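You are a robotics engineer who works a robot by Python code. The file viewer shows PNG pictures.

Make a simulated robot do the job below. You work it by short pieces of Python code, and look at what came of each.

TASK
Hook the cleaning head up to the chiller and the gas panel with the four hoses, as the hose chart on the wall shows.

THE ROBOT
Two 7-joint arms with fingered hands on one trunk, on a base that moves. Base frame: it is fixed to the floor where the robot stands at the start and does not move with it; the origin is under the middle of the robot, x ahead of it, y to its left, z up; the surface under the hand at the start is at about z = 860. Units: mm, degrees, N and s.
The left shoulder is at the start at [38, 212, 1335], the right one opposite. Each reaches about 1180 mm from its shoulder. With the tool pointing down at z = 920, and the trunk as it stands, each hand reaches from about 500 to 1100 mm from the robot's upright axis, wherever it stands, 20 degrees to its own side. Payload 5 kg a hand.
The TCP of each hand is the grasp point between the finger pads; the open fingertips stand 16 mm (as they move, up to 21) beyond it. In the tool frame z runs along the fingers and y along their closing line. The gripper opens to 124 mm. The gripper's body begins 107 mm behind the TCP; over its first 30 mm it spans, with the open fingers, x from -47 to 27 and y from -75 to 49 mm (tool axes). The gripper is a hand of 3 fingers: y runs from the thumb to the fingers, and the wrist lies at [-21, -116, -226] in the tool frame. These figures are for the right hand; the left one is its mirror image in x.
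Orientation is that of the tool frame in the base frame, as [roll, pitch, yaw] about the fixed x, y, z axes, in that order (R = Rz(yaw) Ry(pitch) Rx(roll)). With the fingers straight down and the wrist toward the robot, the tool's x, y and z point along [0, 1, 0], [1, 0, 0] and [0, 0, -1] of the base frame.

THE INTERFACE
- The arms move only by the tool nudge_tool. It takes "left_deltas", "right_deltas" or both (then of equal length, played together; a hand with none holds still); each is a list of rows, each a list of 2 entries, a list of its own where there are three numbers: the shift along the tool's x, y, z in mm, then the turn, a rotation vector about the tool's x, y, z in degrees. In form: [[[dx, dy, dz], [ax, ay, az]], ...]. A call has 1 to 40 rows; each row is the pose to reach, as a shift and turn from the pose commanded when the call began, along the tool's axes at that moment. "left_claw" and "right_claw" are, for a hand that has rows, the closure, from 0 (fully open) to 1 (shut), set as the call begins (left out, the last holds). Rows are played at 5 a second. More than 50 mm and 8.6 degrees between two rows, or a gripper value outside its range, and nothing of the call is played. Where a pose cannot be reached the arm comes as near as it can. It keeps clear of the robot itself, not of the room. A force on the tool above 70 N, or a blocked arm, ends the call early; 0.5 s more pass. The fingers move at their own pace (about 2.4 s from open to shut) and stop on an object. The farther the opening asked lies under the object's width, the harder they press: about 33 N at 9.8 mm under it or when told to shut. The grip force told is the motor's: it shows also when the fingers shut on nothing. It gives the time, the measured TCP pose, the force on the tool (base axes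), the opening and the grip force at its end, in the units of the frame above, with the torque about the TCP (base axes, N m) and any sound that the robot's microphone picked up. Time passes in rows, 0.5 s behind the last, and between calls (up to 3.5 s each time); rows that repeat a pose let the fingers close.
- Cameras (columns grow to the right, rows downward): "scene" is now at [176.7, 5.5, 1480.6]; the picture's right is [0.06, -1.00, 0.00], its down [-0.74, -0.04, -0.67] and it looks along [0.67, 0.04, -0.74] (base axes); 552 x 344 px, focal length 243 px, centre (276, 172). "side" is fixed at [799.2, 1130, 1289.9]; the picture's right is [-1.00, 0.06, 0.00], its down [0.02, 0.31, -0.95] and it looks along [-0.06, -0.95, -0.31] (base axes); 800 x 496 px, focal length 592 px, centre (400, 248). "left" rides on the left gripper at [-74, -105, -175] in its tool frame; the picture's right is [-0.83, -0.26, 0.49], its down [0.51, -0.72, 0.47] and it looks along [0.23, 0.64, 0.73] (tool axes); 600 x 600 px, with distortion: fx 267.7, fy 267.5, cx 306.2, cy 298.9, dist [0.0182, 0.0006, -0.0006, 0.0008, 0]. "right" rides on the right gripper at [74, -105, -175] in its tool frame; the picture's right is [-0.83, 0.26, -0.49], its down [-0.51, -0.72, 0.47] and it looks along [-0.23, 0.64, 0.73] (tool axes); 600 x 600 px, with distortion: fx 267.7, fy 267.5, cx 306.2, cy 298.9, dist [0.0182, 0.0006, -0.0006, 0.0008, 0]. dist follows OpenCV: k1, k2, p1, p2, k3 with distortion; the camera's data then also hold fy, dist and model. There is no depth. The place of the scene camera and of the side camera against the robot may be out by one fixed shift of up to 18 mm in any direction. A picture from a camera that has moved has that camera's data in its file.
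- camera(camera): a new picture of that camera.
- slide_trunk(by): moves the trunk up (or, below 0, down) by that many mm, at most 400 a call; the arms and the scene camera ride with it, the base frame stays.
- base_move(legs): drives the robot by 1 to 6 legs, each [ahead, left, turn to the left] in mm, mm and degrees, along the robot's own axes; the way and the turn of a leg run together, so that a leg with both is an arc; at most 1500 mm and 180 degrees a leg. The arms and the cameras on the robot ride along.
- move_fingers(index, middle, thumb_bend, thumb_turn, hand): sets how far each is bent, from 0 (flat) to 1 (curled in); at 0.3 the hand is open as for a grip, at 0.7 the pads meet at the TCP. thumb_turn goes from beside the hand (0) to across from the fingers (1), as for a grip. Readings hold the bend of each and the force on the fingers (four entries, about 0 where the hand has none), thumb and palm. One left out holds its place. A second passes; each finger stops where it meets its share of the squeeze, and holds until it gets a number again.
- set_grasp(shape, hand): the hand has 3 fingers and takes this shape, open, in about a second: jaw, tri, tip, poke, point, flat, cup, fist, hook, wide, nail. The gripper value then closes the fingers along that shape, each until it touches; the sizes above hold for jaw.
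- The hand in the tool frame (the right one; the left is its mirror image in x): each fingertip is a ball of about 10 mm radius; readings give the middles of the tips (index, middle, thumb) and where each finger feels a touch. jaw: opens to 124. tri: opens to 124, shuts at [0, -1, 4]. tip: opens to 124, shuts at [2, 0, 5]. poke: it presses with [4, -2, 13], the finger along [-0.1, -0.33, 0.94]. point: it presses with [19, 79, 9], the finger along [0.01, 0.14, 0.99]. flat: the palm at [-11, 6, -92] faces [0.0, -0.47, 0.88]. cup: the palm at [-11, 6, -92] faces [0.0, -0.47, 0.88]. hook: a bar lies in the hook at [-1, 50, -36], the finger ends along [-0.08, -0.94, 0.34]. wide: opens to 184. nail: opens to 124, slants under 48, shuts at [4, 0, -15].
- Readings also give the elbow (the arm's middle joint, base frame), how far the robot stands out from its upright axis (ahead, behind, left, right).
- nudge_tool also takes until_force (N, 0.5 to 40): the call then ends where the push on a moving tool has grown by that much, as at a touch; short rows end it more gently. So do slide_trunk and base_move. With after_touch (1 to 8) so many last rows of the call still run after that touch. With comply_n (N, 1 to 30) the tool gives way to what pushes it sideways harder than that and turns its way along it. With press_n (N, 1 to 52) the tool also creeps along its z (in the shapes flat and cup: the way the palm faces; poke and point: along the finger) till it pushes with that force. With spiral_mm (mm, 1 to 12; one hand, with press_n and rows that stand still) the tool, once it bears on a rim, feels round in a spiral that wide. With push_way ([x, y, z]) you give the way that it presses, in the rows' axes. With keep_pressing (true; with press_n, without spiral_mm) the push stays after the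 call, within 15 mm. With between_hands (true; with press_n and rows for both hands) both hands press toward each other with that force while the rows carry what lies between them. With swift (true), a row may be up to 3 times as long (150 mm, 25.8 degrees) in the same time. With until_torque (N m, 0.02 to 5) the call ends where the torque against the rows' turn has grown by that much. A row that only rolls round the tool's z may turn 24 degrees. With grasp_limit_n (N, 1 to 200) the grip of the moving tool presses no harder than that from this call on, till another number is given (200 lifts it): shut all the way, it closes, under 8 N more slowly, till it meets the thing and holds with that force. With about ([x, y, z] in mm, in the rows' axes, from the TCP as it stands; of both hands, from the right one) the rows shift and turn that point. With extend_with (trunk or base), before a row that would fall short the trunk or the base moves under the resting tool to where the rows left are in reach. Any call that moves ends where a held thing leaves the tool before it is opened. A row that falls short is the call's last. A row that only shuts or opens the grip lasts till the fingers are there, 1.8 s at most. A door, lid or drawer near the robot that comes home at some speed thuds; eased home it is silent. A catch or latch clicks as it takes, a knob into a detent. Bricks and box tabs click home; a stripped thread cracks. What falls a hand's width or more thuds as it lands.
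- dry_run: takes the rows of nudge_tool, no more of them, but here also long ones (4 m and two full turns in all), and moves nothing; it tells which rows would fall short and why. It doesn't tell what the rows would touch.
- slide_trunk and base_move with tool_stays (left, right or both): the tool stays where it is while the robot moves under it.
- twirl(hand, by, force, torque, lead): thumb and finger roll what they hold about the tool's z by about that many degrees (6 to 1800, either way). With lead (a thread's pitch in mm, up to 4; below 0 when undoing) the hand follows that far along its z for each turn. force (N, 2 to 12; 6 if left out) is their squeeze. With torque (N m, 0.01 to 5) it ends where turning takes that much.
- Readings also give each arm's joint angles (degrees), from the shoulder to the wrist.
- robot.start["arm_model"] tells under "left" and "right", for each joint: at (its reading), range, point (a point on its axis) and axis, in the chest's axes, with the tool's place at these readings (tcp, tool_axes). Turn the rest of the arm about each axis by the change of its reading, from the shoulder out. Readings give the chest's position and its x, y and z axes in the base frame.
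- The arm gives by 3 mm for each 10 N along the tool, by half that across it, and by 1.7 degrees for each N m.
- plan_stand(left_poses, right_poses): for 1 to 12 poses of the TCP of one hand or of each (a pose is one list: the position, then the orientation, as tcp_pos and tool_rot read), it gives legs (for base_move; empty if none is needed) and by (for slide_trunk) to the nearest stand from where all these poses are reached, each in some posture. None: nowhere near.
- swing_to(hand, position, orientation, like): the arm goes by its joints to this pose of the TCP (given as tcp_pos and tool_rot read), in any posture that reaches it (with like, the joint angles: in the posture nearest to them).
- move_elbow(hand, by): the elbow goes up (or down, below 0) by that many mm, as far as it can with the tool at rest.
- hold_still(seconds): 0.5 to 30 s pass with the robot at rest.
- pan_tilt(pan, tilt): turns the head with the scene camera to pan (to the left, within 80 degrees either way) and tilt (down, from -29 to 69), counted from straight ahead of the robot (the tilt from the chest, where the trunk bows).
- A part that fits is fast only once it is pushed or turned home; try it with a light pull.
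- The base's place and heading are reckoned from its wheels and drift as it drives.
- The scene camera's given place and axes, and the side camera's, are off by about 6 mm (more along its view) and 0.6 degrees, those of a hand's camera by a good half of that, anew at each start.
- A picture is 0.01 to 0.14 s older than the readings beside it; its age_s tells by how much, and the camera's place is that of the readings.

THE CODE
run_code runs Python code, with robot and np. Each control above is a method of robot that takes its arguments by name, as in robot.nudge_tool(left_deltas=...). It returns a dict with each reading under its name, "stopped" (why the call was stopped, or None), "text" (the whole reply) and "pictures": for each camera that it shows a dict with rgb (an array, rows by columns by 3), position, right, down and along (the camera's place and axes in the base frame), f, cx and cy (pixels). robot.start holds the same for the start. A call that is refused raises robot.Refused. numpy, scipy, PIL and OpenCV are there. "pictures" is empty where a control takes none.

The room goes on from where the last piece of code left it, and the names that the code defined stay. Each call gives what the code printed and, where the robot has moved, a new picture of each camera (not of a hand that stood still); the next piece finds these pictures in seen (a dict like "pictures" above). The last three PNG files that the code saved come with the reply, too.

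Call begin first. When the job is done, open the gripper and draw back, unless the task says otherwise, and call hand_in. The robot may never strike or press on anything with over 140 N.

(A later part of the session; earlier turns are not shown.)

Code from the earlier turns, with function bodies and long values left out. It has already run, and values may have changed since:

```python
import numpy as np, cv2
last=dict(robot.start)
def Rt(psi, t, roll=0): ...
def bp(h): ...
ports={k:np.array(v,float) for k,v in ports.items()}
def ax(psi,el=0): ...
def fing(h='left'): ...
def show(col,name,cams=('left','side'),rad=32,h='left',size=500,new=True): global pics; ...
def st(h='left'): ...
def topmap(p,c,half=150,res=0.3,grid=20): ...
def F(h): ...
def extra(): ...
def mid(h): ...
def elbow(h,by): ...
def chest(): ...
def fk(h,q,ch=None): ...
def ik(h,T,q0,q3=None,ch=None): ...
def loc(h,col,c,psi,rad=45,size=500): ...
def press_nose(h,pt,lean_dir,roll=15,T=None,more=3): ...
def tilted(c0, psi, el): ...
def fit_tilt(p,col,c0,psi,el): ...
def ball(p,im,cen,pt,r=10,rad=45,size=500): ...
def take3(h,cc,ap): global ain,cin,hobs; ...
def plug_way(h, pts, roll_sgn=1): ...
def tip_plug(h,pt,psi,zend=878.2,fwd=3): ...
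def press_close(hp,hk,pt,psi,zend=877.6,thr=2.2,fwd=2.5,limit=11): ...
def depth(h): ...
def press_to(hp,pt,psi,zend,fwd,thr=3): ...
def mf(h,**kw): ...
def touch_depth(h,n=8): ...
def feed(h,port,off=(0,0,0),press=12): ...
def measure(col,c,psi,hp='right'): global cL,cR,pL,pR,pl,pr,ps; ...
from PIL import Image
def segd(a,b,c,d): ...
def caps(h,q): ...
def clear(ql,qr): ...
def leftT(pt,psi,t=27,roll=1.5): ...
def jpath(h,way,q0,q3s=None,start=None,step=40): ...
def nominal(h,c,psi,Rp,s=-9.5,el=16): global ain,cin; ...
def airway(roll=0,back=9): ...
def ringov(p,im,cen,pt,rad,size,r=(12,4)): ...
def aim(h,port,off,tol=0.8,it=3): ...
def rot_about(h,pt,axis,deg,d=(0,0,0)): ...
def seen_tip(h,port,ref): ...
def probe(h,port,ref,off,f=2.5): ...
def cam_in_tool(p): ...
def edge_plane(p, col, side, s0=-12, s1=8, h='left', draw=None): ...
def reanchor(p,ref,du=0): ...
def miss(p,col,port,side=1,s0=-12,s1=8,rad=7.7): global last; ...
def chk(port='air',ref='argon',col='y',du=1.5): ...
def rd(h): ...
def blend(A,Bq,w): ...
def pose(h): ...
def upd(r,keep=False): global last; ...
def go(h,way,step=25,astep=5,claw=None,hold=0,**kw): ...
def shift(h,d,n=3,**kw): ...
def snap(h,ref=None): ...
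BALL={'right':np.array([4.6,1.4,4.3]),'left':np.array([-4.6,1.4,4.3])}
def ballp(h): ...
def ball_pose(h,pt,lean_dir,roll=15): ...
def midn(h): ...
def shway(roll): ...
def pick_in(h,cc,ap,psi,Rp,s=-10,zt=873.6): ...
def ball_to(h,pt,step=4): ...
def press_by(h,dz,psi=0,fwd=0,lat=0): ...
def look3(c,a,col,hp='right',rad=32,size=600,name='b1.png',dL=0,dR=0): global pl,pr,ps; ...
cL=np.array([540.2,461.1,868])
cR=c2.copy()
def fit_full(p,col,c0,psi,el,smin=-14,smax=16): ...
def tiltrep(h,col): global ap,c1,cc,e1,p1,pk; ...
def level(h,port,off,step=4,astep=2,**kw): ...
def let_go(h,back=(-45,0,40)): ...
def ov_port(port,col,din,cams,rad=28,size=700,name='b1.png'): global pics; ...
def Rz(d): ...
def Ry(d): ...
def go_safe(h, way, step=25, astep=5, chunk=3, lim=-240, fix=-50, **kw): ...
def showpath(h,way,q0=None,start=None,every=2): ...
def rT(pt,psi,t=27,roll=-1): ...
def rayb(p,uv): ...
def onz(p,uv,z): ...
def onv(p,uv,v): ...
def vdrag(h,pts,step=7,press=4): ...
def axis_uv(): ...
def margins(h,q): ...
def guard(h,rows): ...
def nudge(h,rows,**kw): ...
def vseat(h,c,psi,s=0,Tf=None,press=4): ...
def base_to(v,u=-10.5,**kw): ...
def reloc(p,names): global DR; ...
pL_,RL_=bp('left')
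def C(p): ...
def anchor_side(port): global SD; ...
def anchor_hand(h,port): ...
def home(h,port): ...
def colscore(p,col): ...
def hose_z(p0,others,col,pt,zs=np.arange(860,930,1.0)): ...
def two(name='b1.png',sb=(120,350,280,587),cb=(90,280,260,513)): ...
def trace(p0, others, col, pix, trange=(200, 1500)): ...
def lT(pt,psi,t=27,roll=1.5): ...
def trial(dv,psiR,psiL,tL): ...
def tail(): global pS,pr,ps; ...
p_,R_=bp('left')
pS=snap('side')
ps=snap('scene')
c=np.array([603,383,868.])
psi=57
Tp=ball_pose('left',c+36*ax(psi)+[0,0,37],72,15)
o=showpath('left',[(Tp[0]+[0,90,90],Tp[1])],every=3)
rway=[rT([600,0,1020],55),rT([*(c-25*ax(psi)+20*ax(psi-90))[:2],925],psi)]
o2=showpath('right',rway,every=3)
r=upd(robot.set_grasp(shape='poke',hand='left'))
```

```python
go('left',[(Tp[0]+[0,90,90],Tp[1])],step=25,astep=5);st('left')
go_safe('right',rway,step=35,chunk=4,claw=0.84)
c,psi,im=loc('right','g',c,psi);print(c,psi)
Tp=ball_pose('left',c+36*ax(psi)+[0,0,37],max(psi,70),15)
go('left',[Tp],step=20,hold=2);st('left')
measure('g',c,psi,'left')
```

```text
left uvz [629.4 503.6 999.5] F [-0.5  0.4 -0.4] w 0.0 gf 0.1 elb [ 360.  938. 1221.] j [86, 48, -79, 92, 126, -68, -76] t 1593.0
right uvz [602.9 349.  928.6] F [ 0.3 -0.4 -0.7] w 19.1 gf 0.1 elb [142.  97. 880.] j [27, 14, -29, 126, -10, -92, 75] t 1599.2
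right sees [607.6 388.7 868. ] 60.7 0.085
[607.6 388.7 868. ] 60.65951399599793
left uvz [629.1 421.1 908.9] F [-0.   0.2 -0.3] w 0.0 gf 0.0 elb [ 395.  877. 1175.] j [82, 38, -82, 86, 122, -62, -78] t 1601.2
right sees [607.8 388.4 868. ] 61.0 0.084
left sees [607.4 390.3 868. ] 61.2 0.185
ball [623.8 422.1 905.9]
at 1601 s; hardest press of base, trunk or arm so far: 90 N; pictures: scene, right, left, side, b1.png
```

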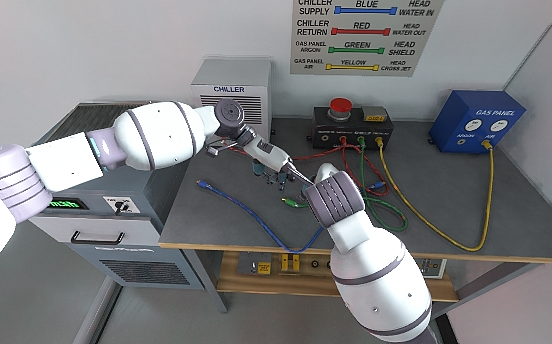

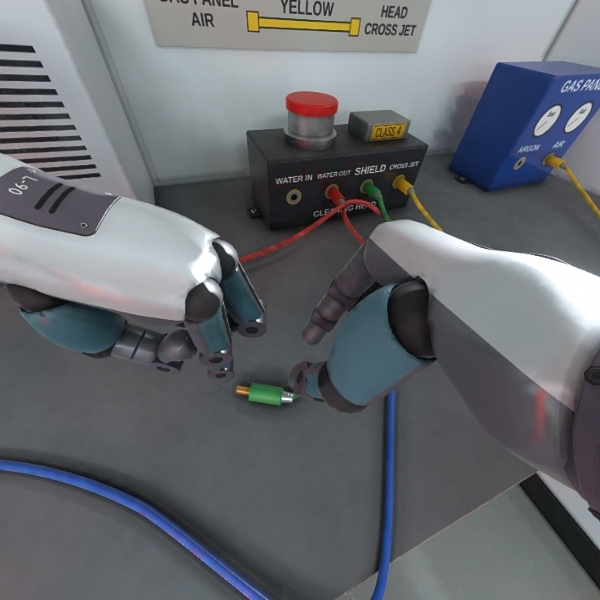

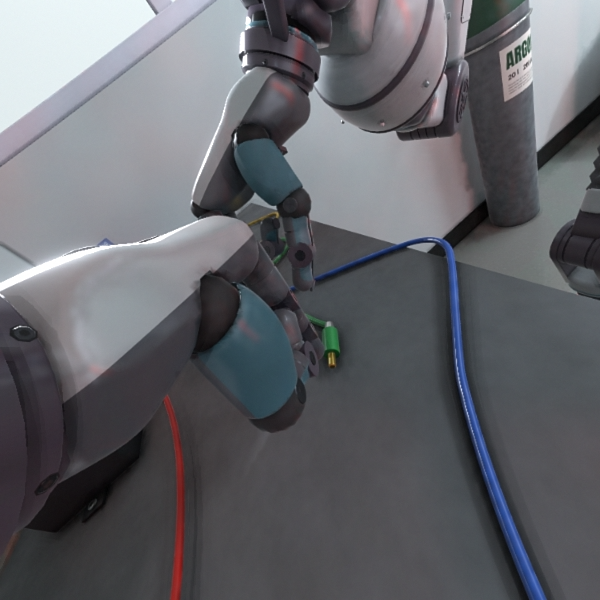

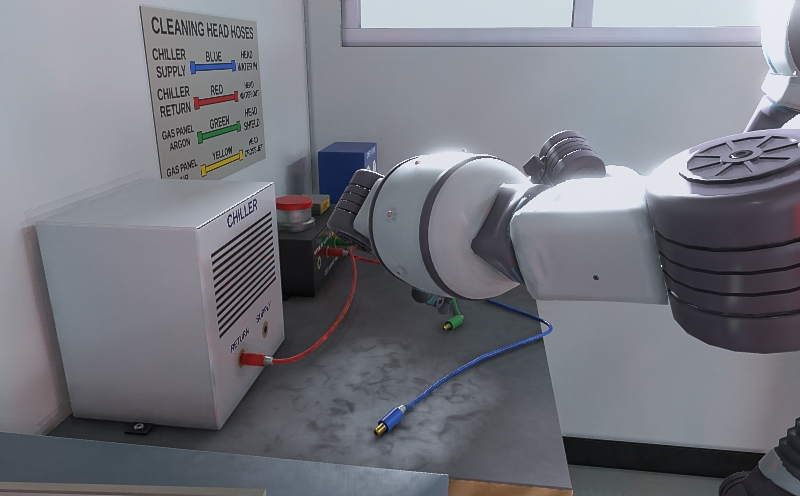

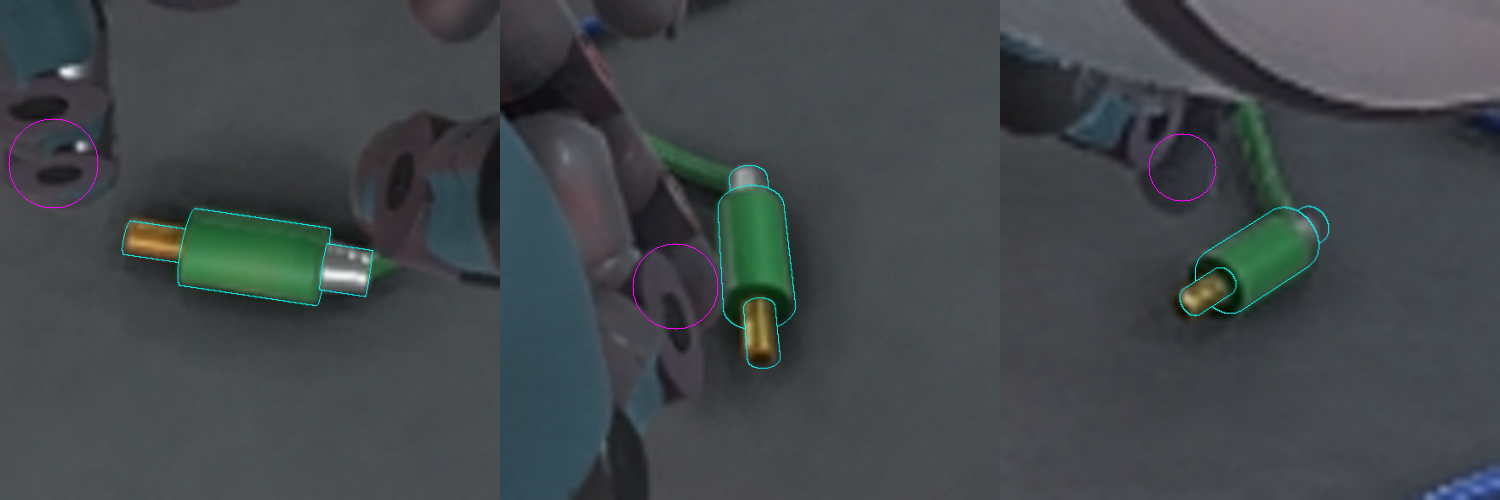

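```python
psi=61;a=ax(psi)
cc,ap=tilted(cR-2*a,psi,16)
pick_in('right',cc,ap,psi,Rt(psi,27,-1),s=-10.5)
ball_to('left',[*(cL+25.5*a)[:2],884])
print(clear(last['left_joint angles'],last['right_joint angles']))
look3(cR,a,'g','left',dL=cL-cR)
```

```text
pin [603.3 380.2 873.6] mid [603.3 380.  872.1] [602.9 380.  871.7] F [-0.3  0.5  3.3] [0.1, 0.0, 0.0, 0.0, 3.8, 0.0] 3
ball [619.8 412.8 884.2] [619.7 415.1 884.4] 0.0
-34.68614563220071
at 1607 s; hardest press of base, trunk or arm so far: 90 N; pictures: scene, right, left, side, b1.png
```

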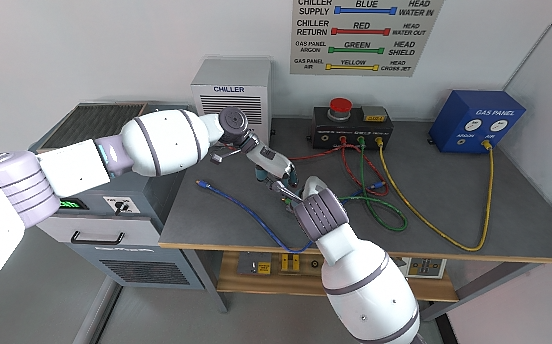

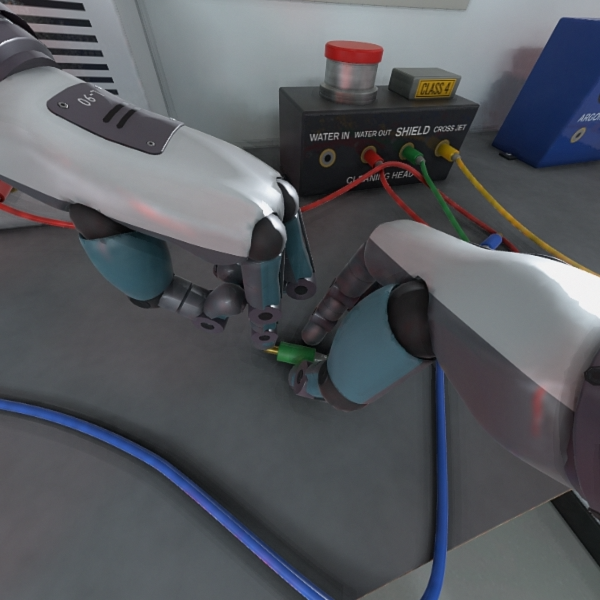

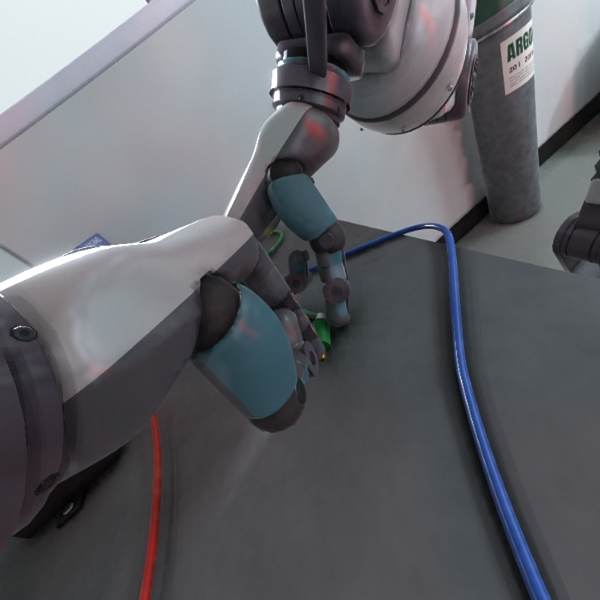

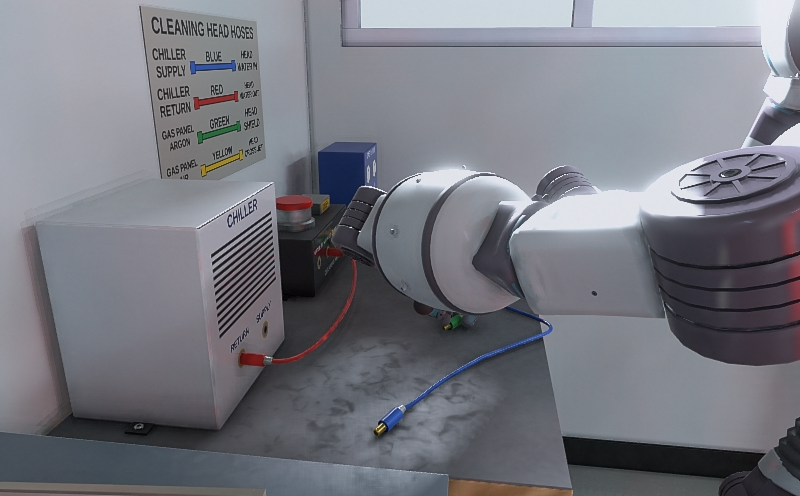

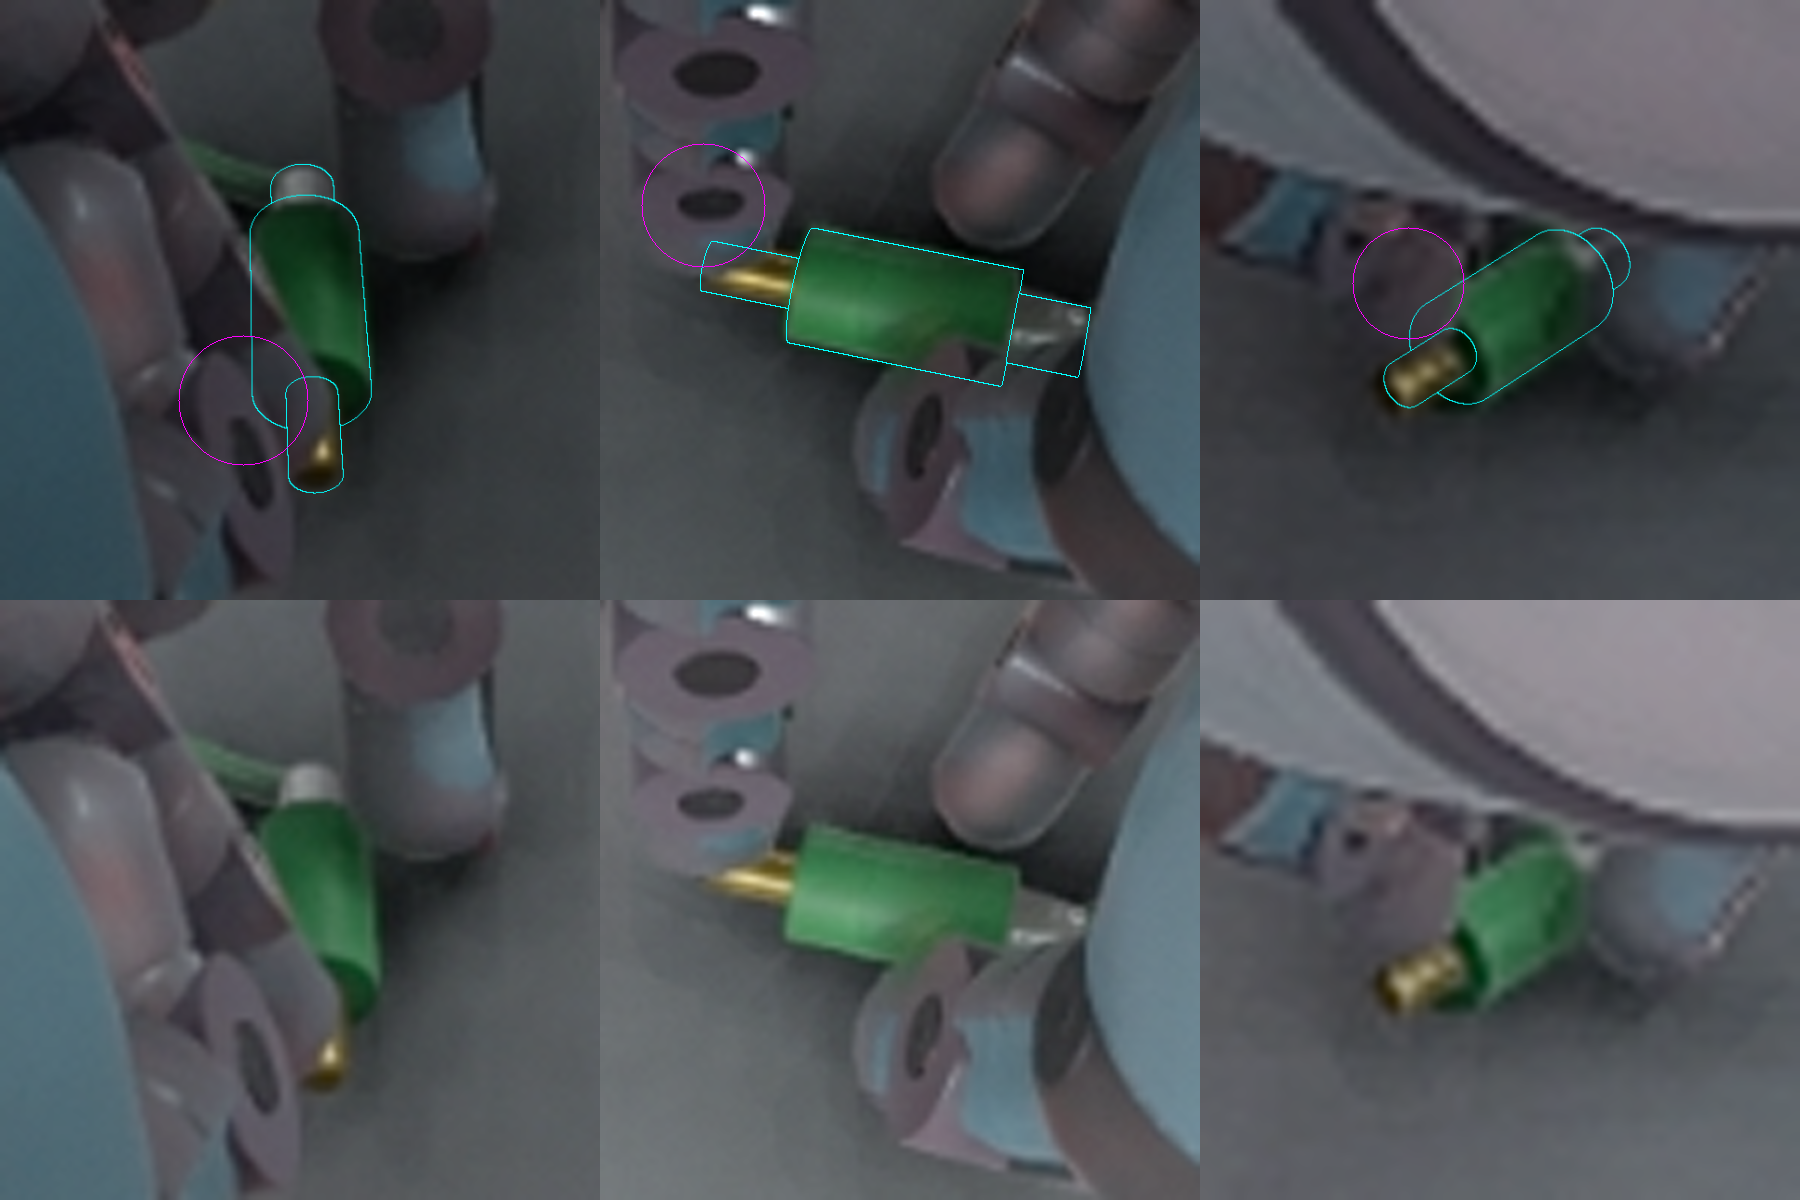

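```python
shift('right',[0,0,0.9],n=0);print(F('right'),last['right_finger forces'])
press_by('left',2,psi,-0.3,1.2)
for i in range(7):
    press_by('left',1.2,psi)
    if last['left_finger forces'][0]>1.8 or ballp('left')[2]<876.5: break
cc,ap=tilted(cR-1.5*a,psi,16)
look3(cc,ap,'g','left',dL=cL-cR)
```

```text
[1.4 0.7 3.6] [0.0, 0.0, 0.0, 0.0, 4.0, 0.0]
ball [620.1 412.9 881.5] f 0.0 [-0.1  0.3  0.3] [-5.4, -0.6, 3.5] []
ball [620.1 412.7 880.4] f 0.1 [ 0.  -0.6 -0.2] [-5.4, -0.6, 3.5] []
ball [620.2 412.5 879.2] f 1.0 [-0.7  0.8  1. ] [-5.4, -0.6, 3.5] ['left_touch: [[-5.0, 4.7, 14.8], -, -]']
ball [620.  412.5 878.2] f 1.1 [-0.3  0.5 -0.1] [-5.4, -0.6, 3.5] ['left_touch: [[-5.1, 3.6, 14.7], -, -]']
ball [620.1 412.5 877.2] f 0.8 [0.2 0.1 0.3] [-5.4, -0.6, 3.5] ['left_touch: [[-4.6, 5.1, 13.8], -, -]']
ball [620.  412.5 876.3] f 2.0 [ 0.3 -0.5  1.8] [-4.4, 1.6, 4.0] ['left_touch: [[-4.3, 5.2, 14.2], -, -]']
at 1613 s; hardest press of base, trunk or arm so far: 90 N; pictures: scene, left, side, b1.png
```

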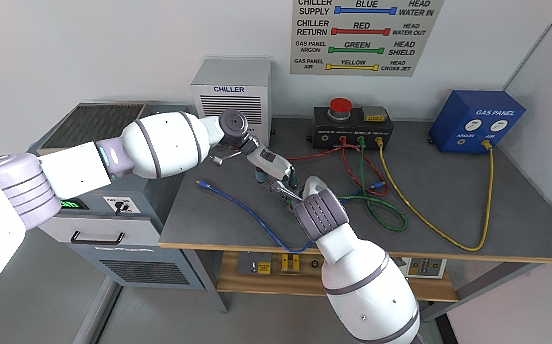

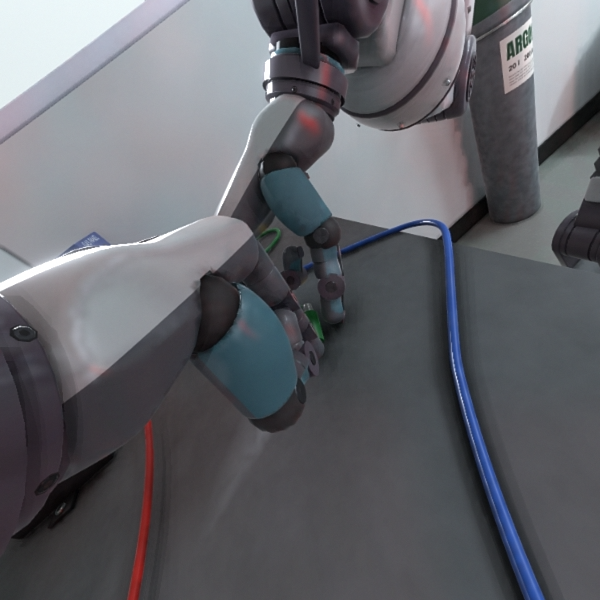

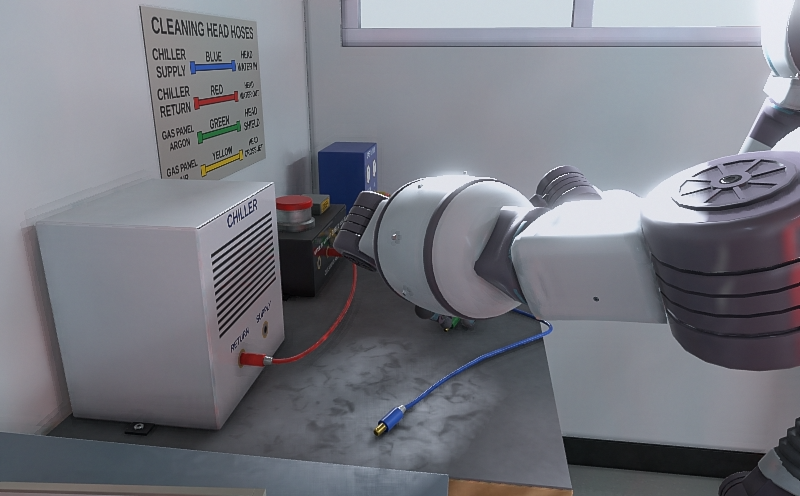

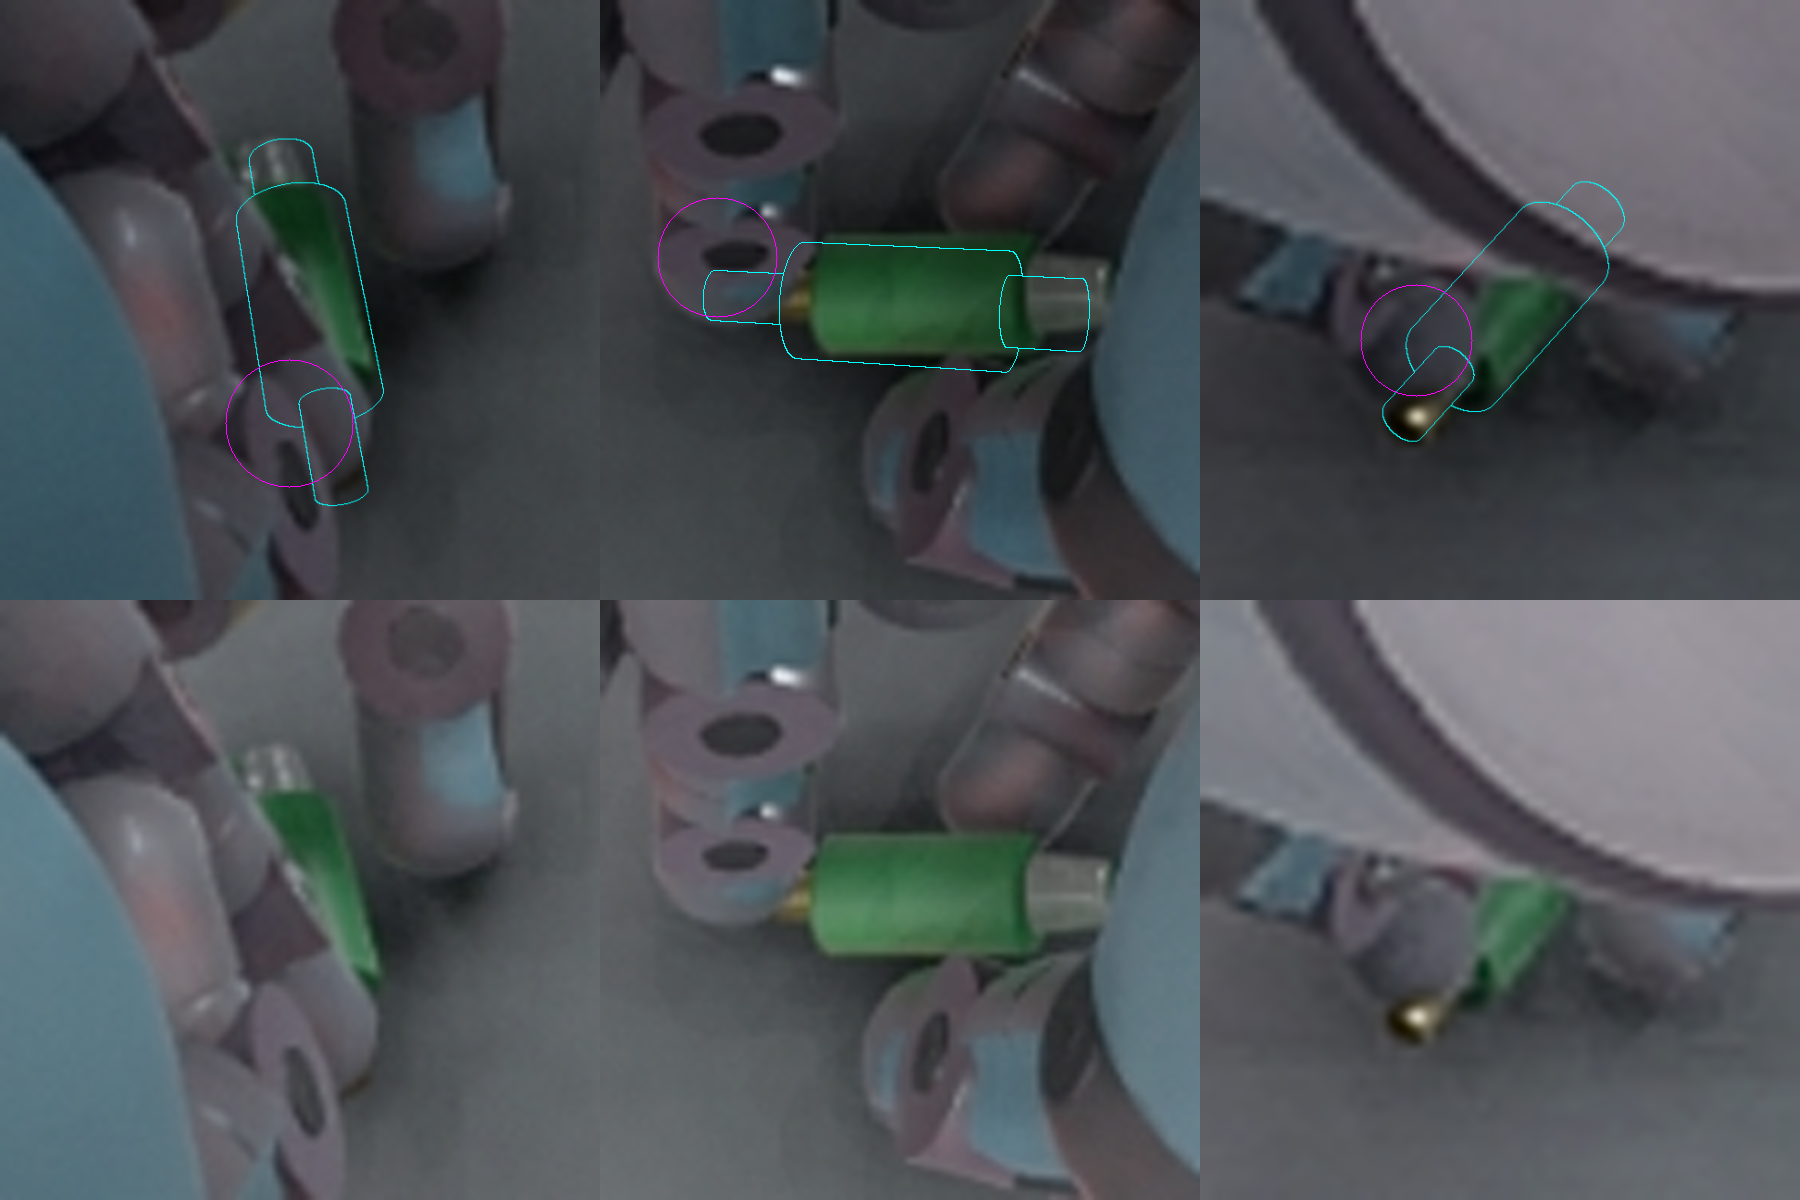

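```python
shift('right',[0,0,2.0],n=1,step=1);print(F('right'),last['right_finger forces'],mid('right'))
shift('right',-2.3*a+1.2*ax(psi-90),n=1,step=1.5);print(F('right'),last['right_finger forces'],mid('right'))
shift('right',[0,0,0],claw=1.0,grasp_limit_n=14,n=3);fing('right')
cc,ap=tilted(cR-5*a+0.8*ax(psi-90),psi+1,17);take3('right',cc,ap);depth('right');print(F('right'),F('left'))
look3(cc,ap,'g','left',dL=cL-cR,size=500)
```

```text
[ 0.3  0.2 -0.6] [0.0, 0.1, 0.0, 0.0, 0.1, 0.0] [601.8 380.6 874.7]
[ 0.4 -0.3 -0.2] [0.0, 0.1, 0.0, 0.0, 0.0, 0.0] [602.3 377.9 875. ]
tips [[2.3, 13.3, 4.5], [-13.5, -4.1, -69.2], [0.0, -17.0, 3.3]] ff [12.8, 0.0, 0.0, 0.0, 12.0, 0.0] w 10.7 gf 13.6 ['right_touch: [[1.7, 7.0, 5.0], -, [-0.5, -9.1, 4.7]]']
cin [ 8.2 -1.5 12.4] [0.711, -0.094, 0.697]
pinch at s=-11.0, axis outward of tip centres by 1.2
[ 0.  -0.7  0.4] [-0.5  0.3  0.5]
at 1617 s; hardest press of base, trunk or arm so far: 90 N; pictures: scene, right, side, b1.png
```

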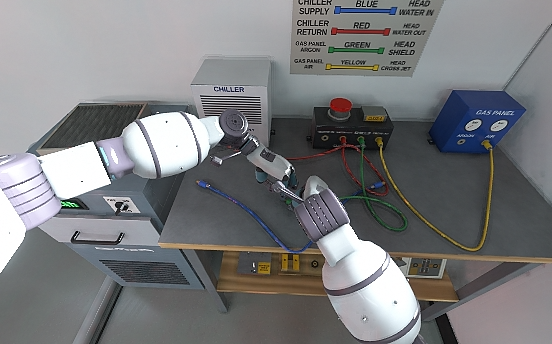

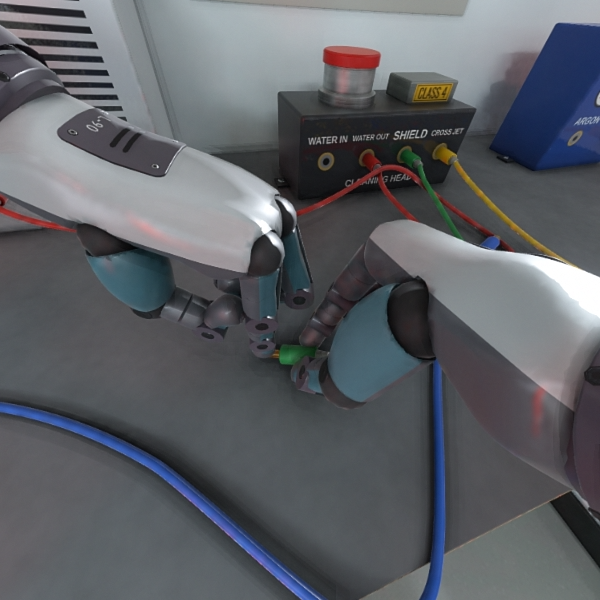

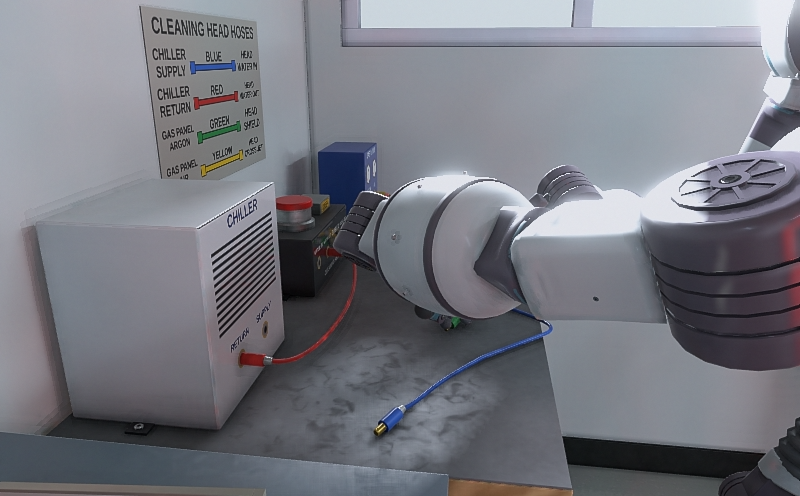

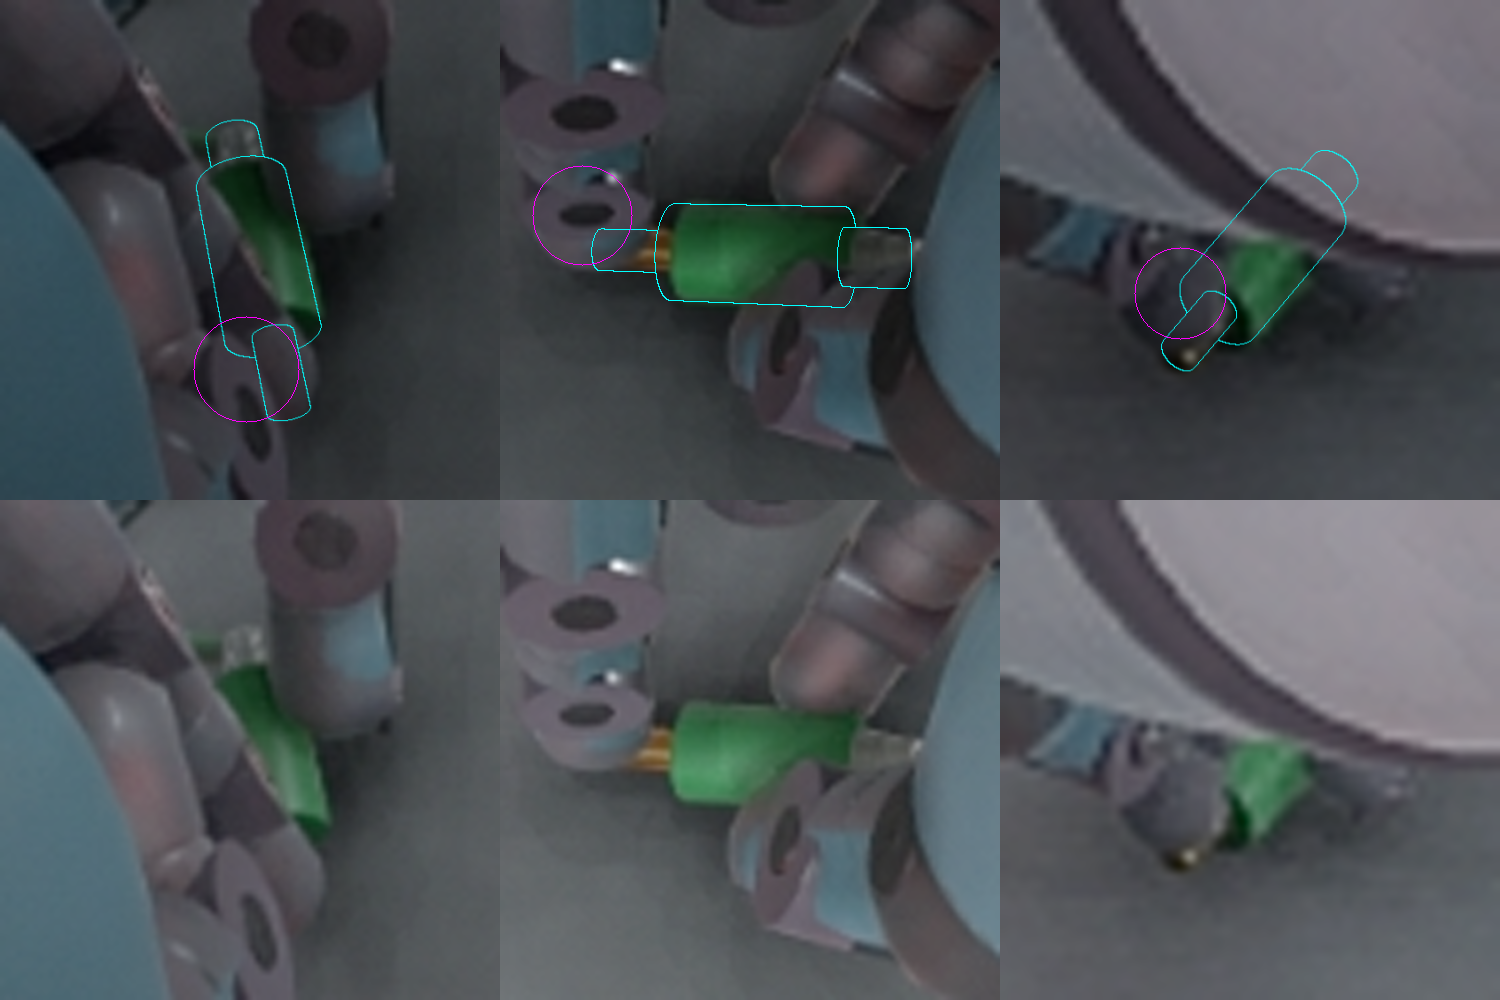

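```python
cc,ap=tilted(cR-7*a+0.8*ax(psi-90),psi+1,17);take3('right',cc,ap)
shift('left',8*a+[0,0,25],n=0,step=8);shift('left',[0,80,50],n=0,step=30)
shift('right',[0,0,12],n=1,step=4);fing('right')
show('g','b1.png',('right','left','side'),32,'right',550)
o_=axis_uv()
for vb in (120,180,250):
  for roll in (10,20):
    sh=np.array([0,vb-o_[1],0]);T=plug_way('right',[(ports['argon']+[-10,0,0]-sh,0,0,roll)],1)[0]
    for q3 in (-20,0,20):
        q,e=ik('right',T,np.array([45,10,q3,95,-10,-100,140.]),q3);pts=fk('right',q)[2]
        print(vb,roll,q.round().astype(int).tolist(),round(e,1),(pts[3]+sh).round(),(pts[5]+sh).round(),margins('right',q)['hip'],margins('right',q)['bench'])
```

```text
cin [ 6.5 -1.3 11.5] [0.711, -0.094, 0.697]
tips [[2.3, 13.3, 4.5], [-13.0, -3.5, -71.2], [-0.2, -16.6, 2.2]] ff [12.6, 0.1, 0.0, 0.0, 11.8, 0.1] w 10.5 gf 14.2 ['right_touch: [[1.6, 5.9, 4.5], -, [-0.6, -9.1, 5.0]]']
{'right': (248, 304, 348, 404), 'left': (276, 288, 342, 354), 'side': (428, 284, 482, 338)}
120 10 [44, 20, -20, 94, -15, -90, 126] 0.0 [ 259. -248.  946.] [ 657. -112. 1084.] 258 40
120 10 [40, 1, 0, 94, -31, -82, 107] 0.0 [ 249. -107.  911.] [ 657. -112. 1084.] 149 24
120 10 [44, -17, 20, 94, -45, -69, 91] 0.0 [265.  35. 940.] [ 657. -112. 1084.] 92 34
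120 20 [44, 24, -20, 95, -2, -90, 131] 0.0 [ 259. -277.  959.] [ 657. -143. 1099.] 282 52
120 20 [41, 5, 0, 95, -19, -86, 111] 0.0 [ 254. -139.  916.] [ 657. -143. 1099.] 173 29
120 20 [44, -14, 20, 95, -34, -76, 92] 0.0 [274.   8. 937.] [ 657. -143. 1099.] 109 35
180 10 [44, 26, -20, 93, -9, -87, 127] 0.0 [ 250. -238.  964.] [ 657. -112. 1084.] 294 54
180 10 [40, 8, 0, 93, -24, -82, 108] 0.0 [ 247. -106.  916.] [ 657. -112. 1084.] 188 27
180 10 [44, -10, 20, 93, -39, -71, 90] 0.0 [270.  39. 929.] [ 657. -112. 1084.] 118 26
180 20 [45, 30, -20, 93, 4, -86, 131] 0.0 [ 248. -264.  979.] [ 657. -143. 1099.] 316 68
180 20 [41, 12, 0, 93, -12, -85, 112] 0.0 [ 250. -136.  924.] [ 657. -143. 1099.] 213 35
180 20 [45, -7, 20, 93, -28, -78, 92] 0.0 [278.  10. 930.] [ 657. -143. 1099.] 138 29
250 10 [44, 33, -20, 91, -2, -83, 128] 0.0 [ 237. -218.  989.] [ 657. -112. 1084.] 331 67
250 10 [41, 16, 0, 91, -17, -80, 109] 0.0 [242. -99. 930.] [ 657. -112. 1084.] 234 37
250 10 [44, -2, 20, 91, -31, -72, 90] 0.0 [274.  42. 925.] [ 657. -112. 1084.] 156 23
250 20 [45, 37, -20, 90, 10, -82, 131] 0.0 [ 235. -241. 1005.] [ 657. -143. 1099.] 351 83
250 20 [41, 20, 0, 90, -5, -82, 112] 0.0 [ 244. -128.  941.] [ 657. -143. 1099.] 258 47
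250 20 [45, 1, 20, 90, -20, -78, 92] 0.0 [279.  13. 929.] [ 657. -143. 1099.] 178 28
at 1620 s; hardest press of base, trunk or arm so far: 90 N; pictures: scene, right, left, side, b1.png
```

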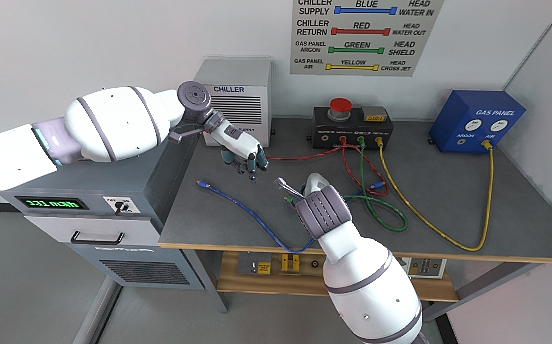

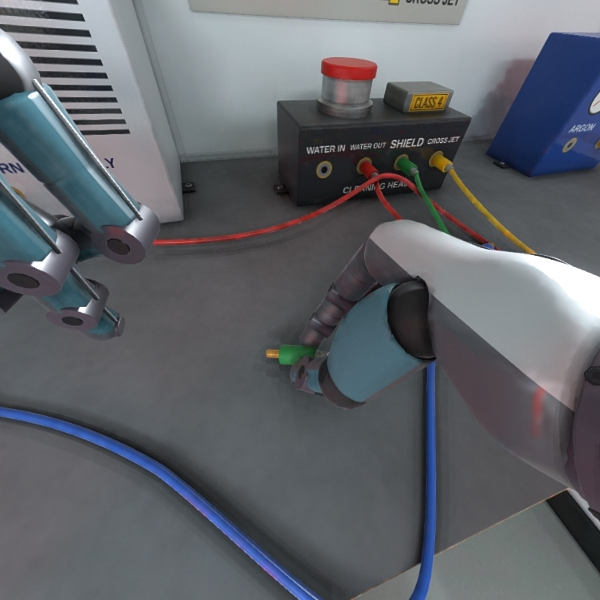

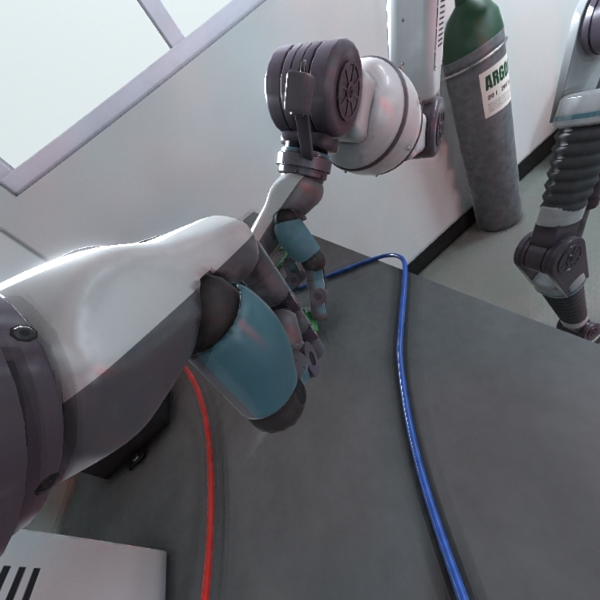

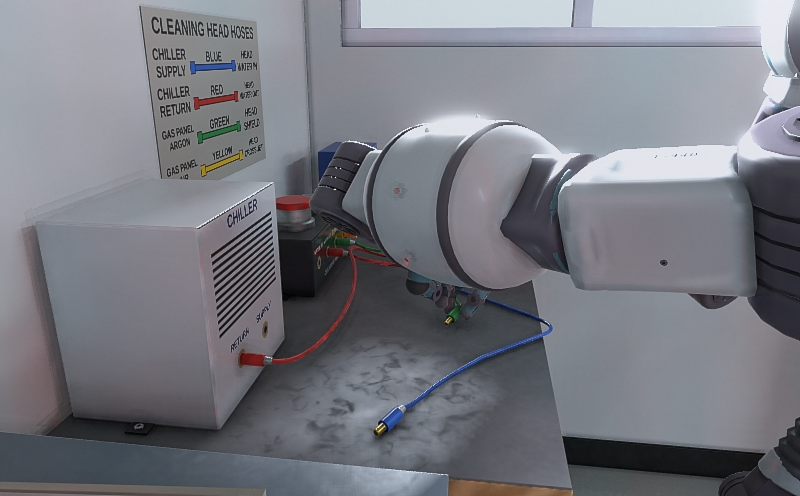

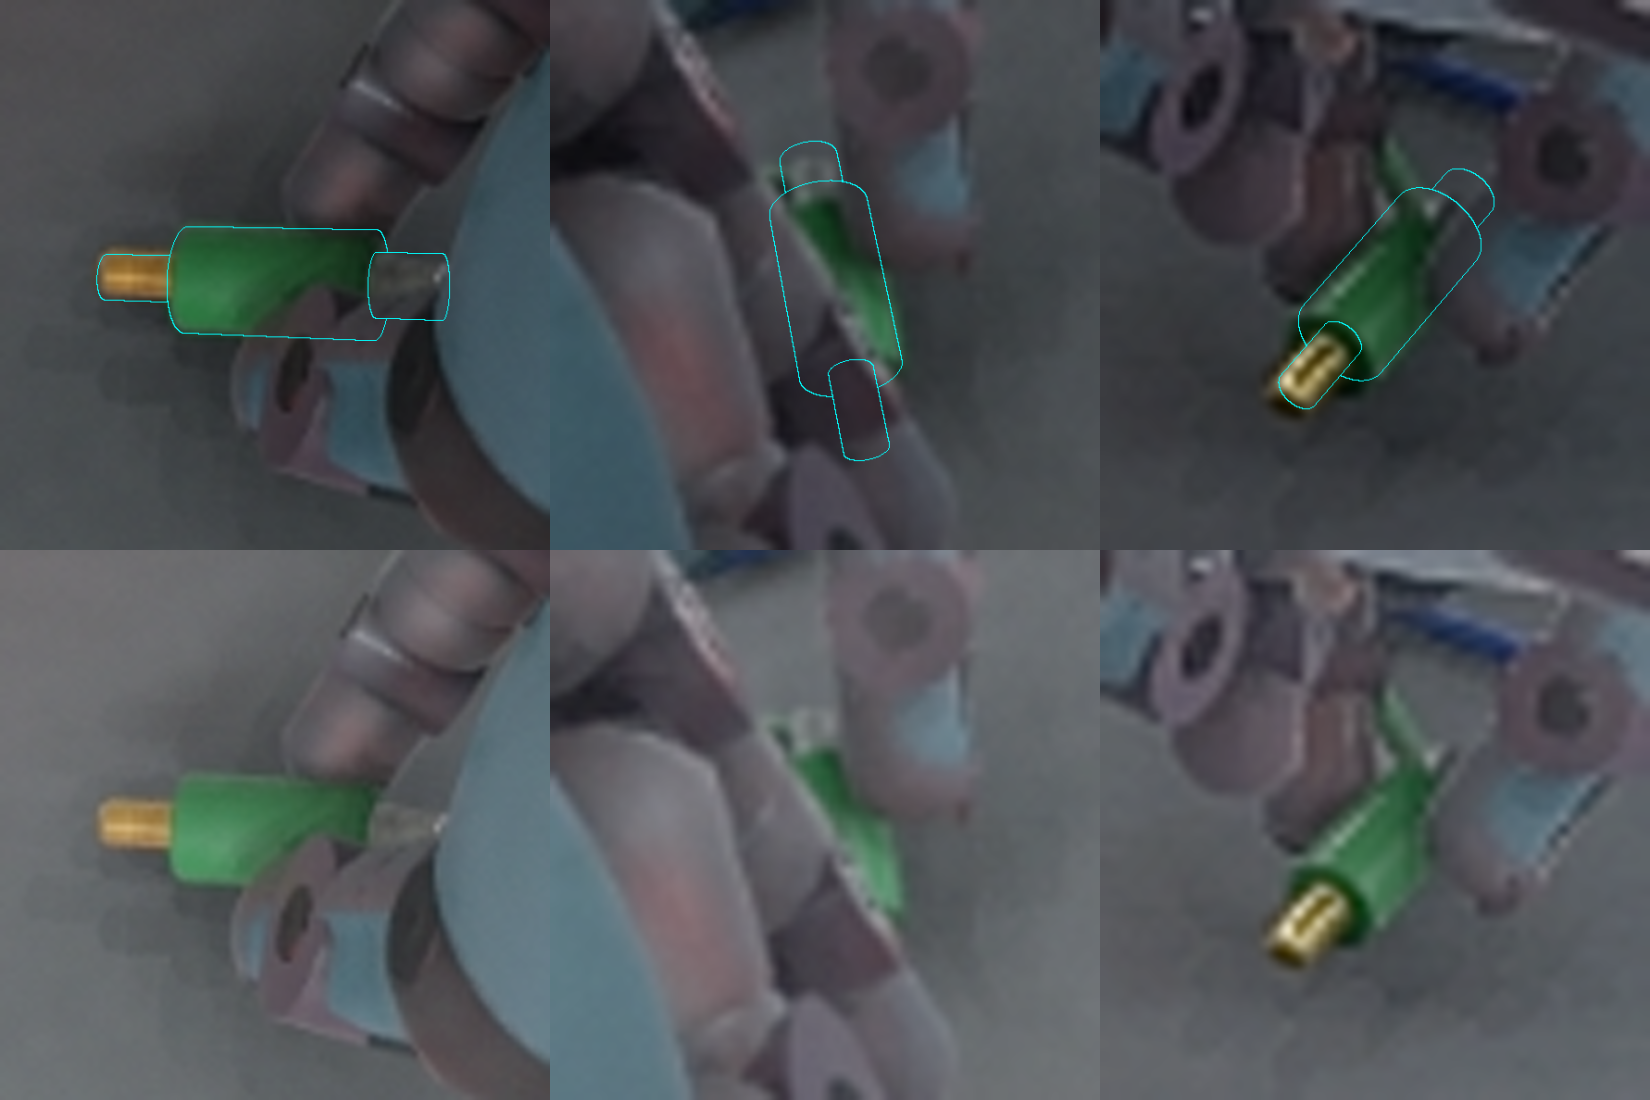

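```python
go('left',[(np.array([580,680,1060.]),RL_),(np.array([420,840,1060.]),Rz(20)@RL_)],step=35);st('left')
way=plug_way('right',[(np.array([660,380,935.]),60,-12,3),(np.array([730,220,975.]),50,-8,6),(np.array([760,20,965.]),30,-4,12),(np.array([780,-230,935.]),8,0,18),(ports['argon']+[-40,-5,5],0,0,20),(ports['argon']+[-15,0,0],0,0,20)],1)
o2=showpath('right',way,every=2);print([min(margins('right',x[0]).values()) for x in o2[::2]])
```

```text
left uvz [ 420.5  839.9 1059.7] F [-0.5 -0.1 -0.3] w 0.0 gf 0.0 elb [ -28. 1087. 1376.] j [79, 103, -78, 118, 143, -53, -82] t 1624.2
[28, 13, -28, 123, -6, -87, 75] 0.0 tcp [621. 360. 919.] elb [144.  95. 878.] wr [ 453.  317. 1105.]
[30, 14, -21, 123, 0, -88, 75] 0.0 tcp [653. 314. 955.] elb [166.  84. 887.] wr [ 481.  270. 1137.]
[32, 16, -15, 122, 4, -88, 75] 0.0 tcp [679. 251. 969.] elb [175.  62. 895.] wr [ 504.  213. 1150.]
[33, 18, -9, 119, 8, -88, 75] 0.0 tcp [704. 189. 984.] elb [186.  43. 906.] wr [ 527.  157. 1164.]
[32, 20, -3, 117, 9, -87, 77] 0.0 tcp [713. 113. 979.] elb [176.  28. 907.] wr [ 533.   98. 1159.]
[32, 21, 3, 113, 9, -86, 80] 0.0 tcp [721.  37. 974.] elb [172.  15. 911.] wr [ 542.   39. 1154.]
[32, 22, 9, 109, 10, -84, 82] 0.0 tcp [727. -41. 966.] elb [171.   3. 916.] wr [ 549.  -22. 1146.]
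[32, 23, 14, 103, 10, -81, 84] 0.0 tcp [ 732. -119.  955.] elb [173. -10. 923.] wr [ 555.  -85. 1135.]
[34, 25, 18, 96, 9, -79, 86] 0.0 tcp [ 737. -198.  944.] elb [183. -24. 933.] wr [ 563. -149. 1123.]
[39, 24, 18, 89, 4, -77, 92] 0.0 tcp [ 764. -229.  930.] elb [215. -17. 943.] wr [ 597. -164. 1111.]
[44, 22, 15, 81, -1, -75, 97] 0.0 tcp [ 814. -217.  917.] elb [259.   3. 958.] wr [ 652. -143. 1099.]
[44, 22, 15, 81, -1, -75, 97] 0.0 tcp [ 814. -217.  917.] elb [259.   3. 958.] wr [ 652. -143. 1099.]
[94, 96, 94, 95, 94, 93, 90, 85, 81, 67, 52]
at 1624 s; hardest press of base, trunk or arm so far: 90 N; pictures: scene, left, side
```

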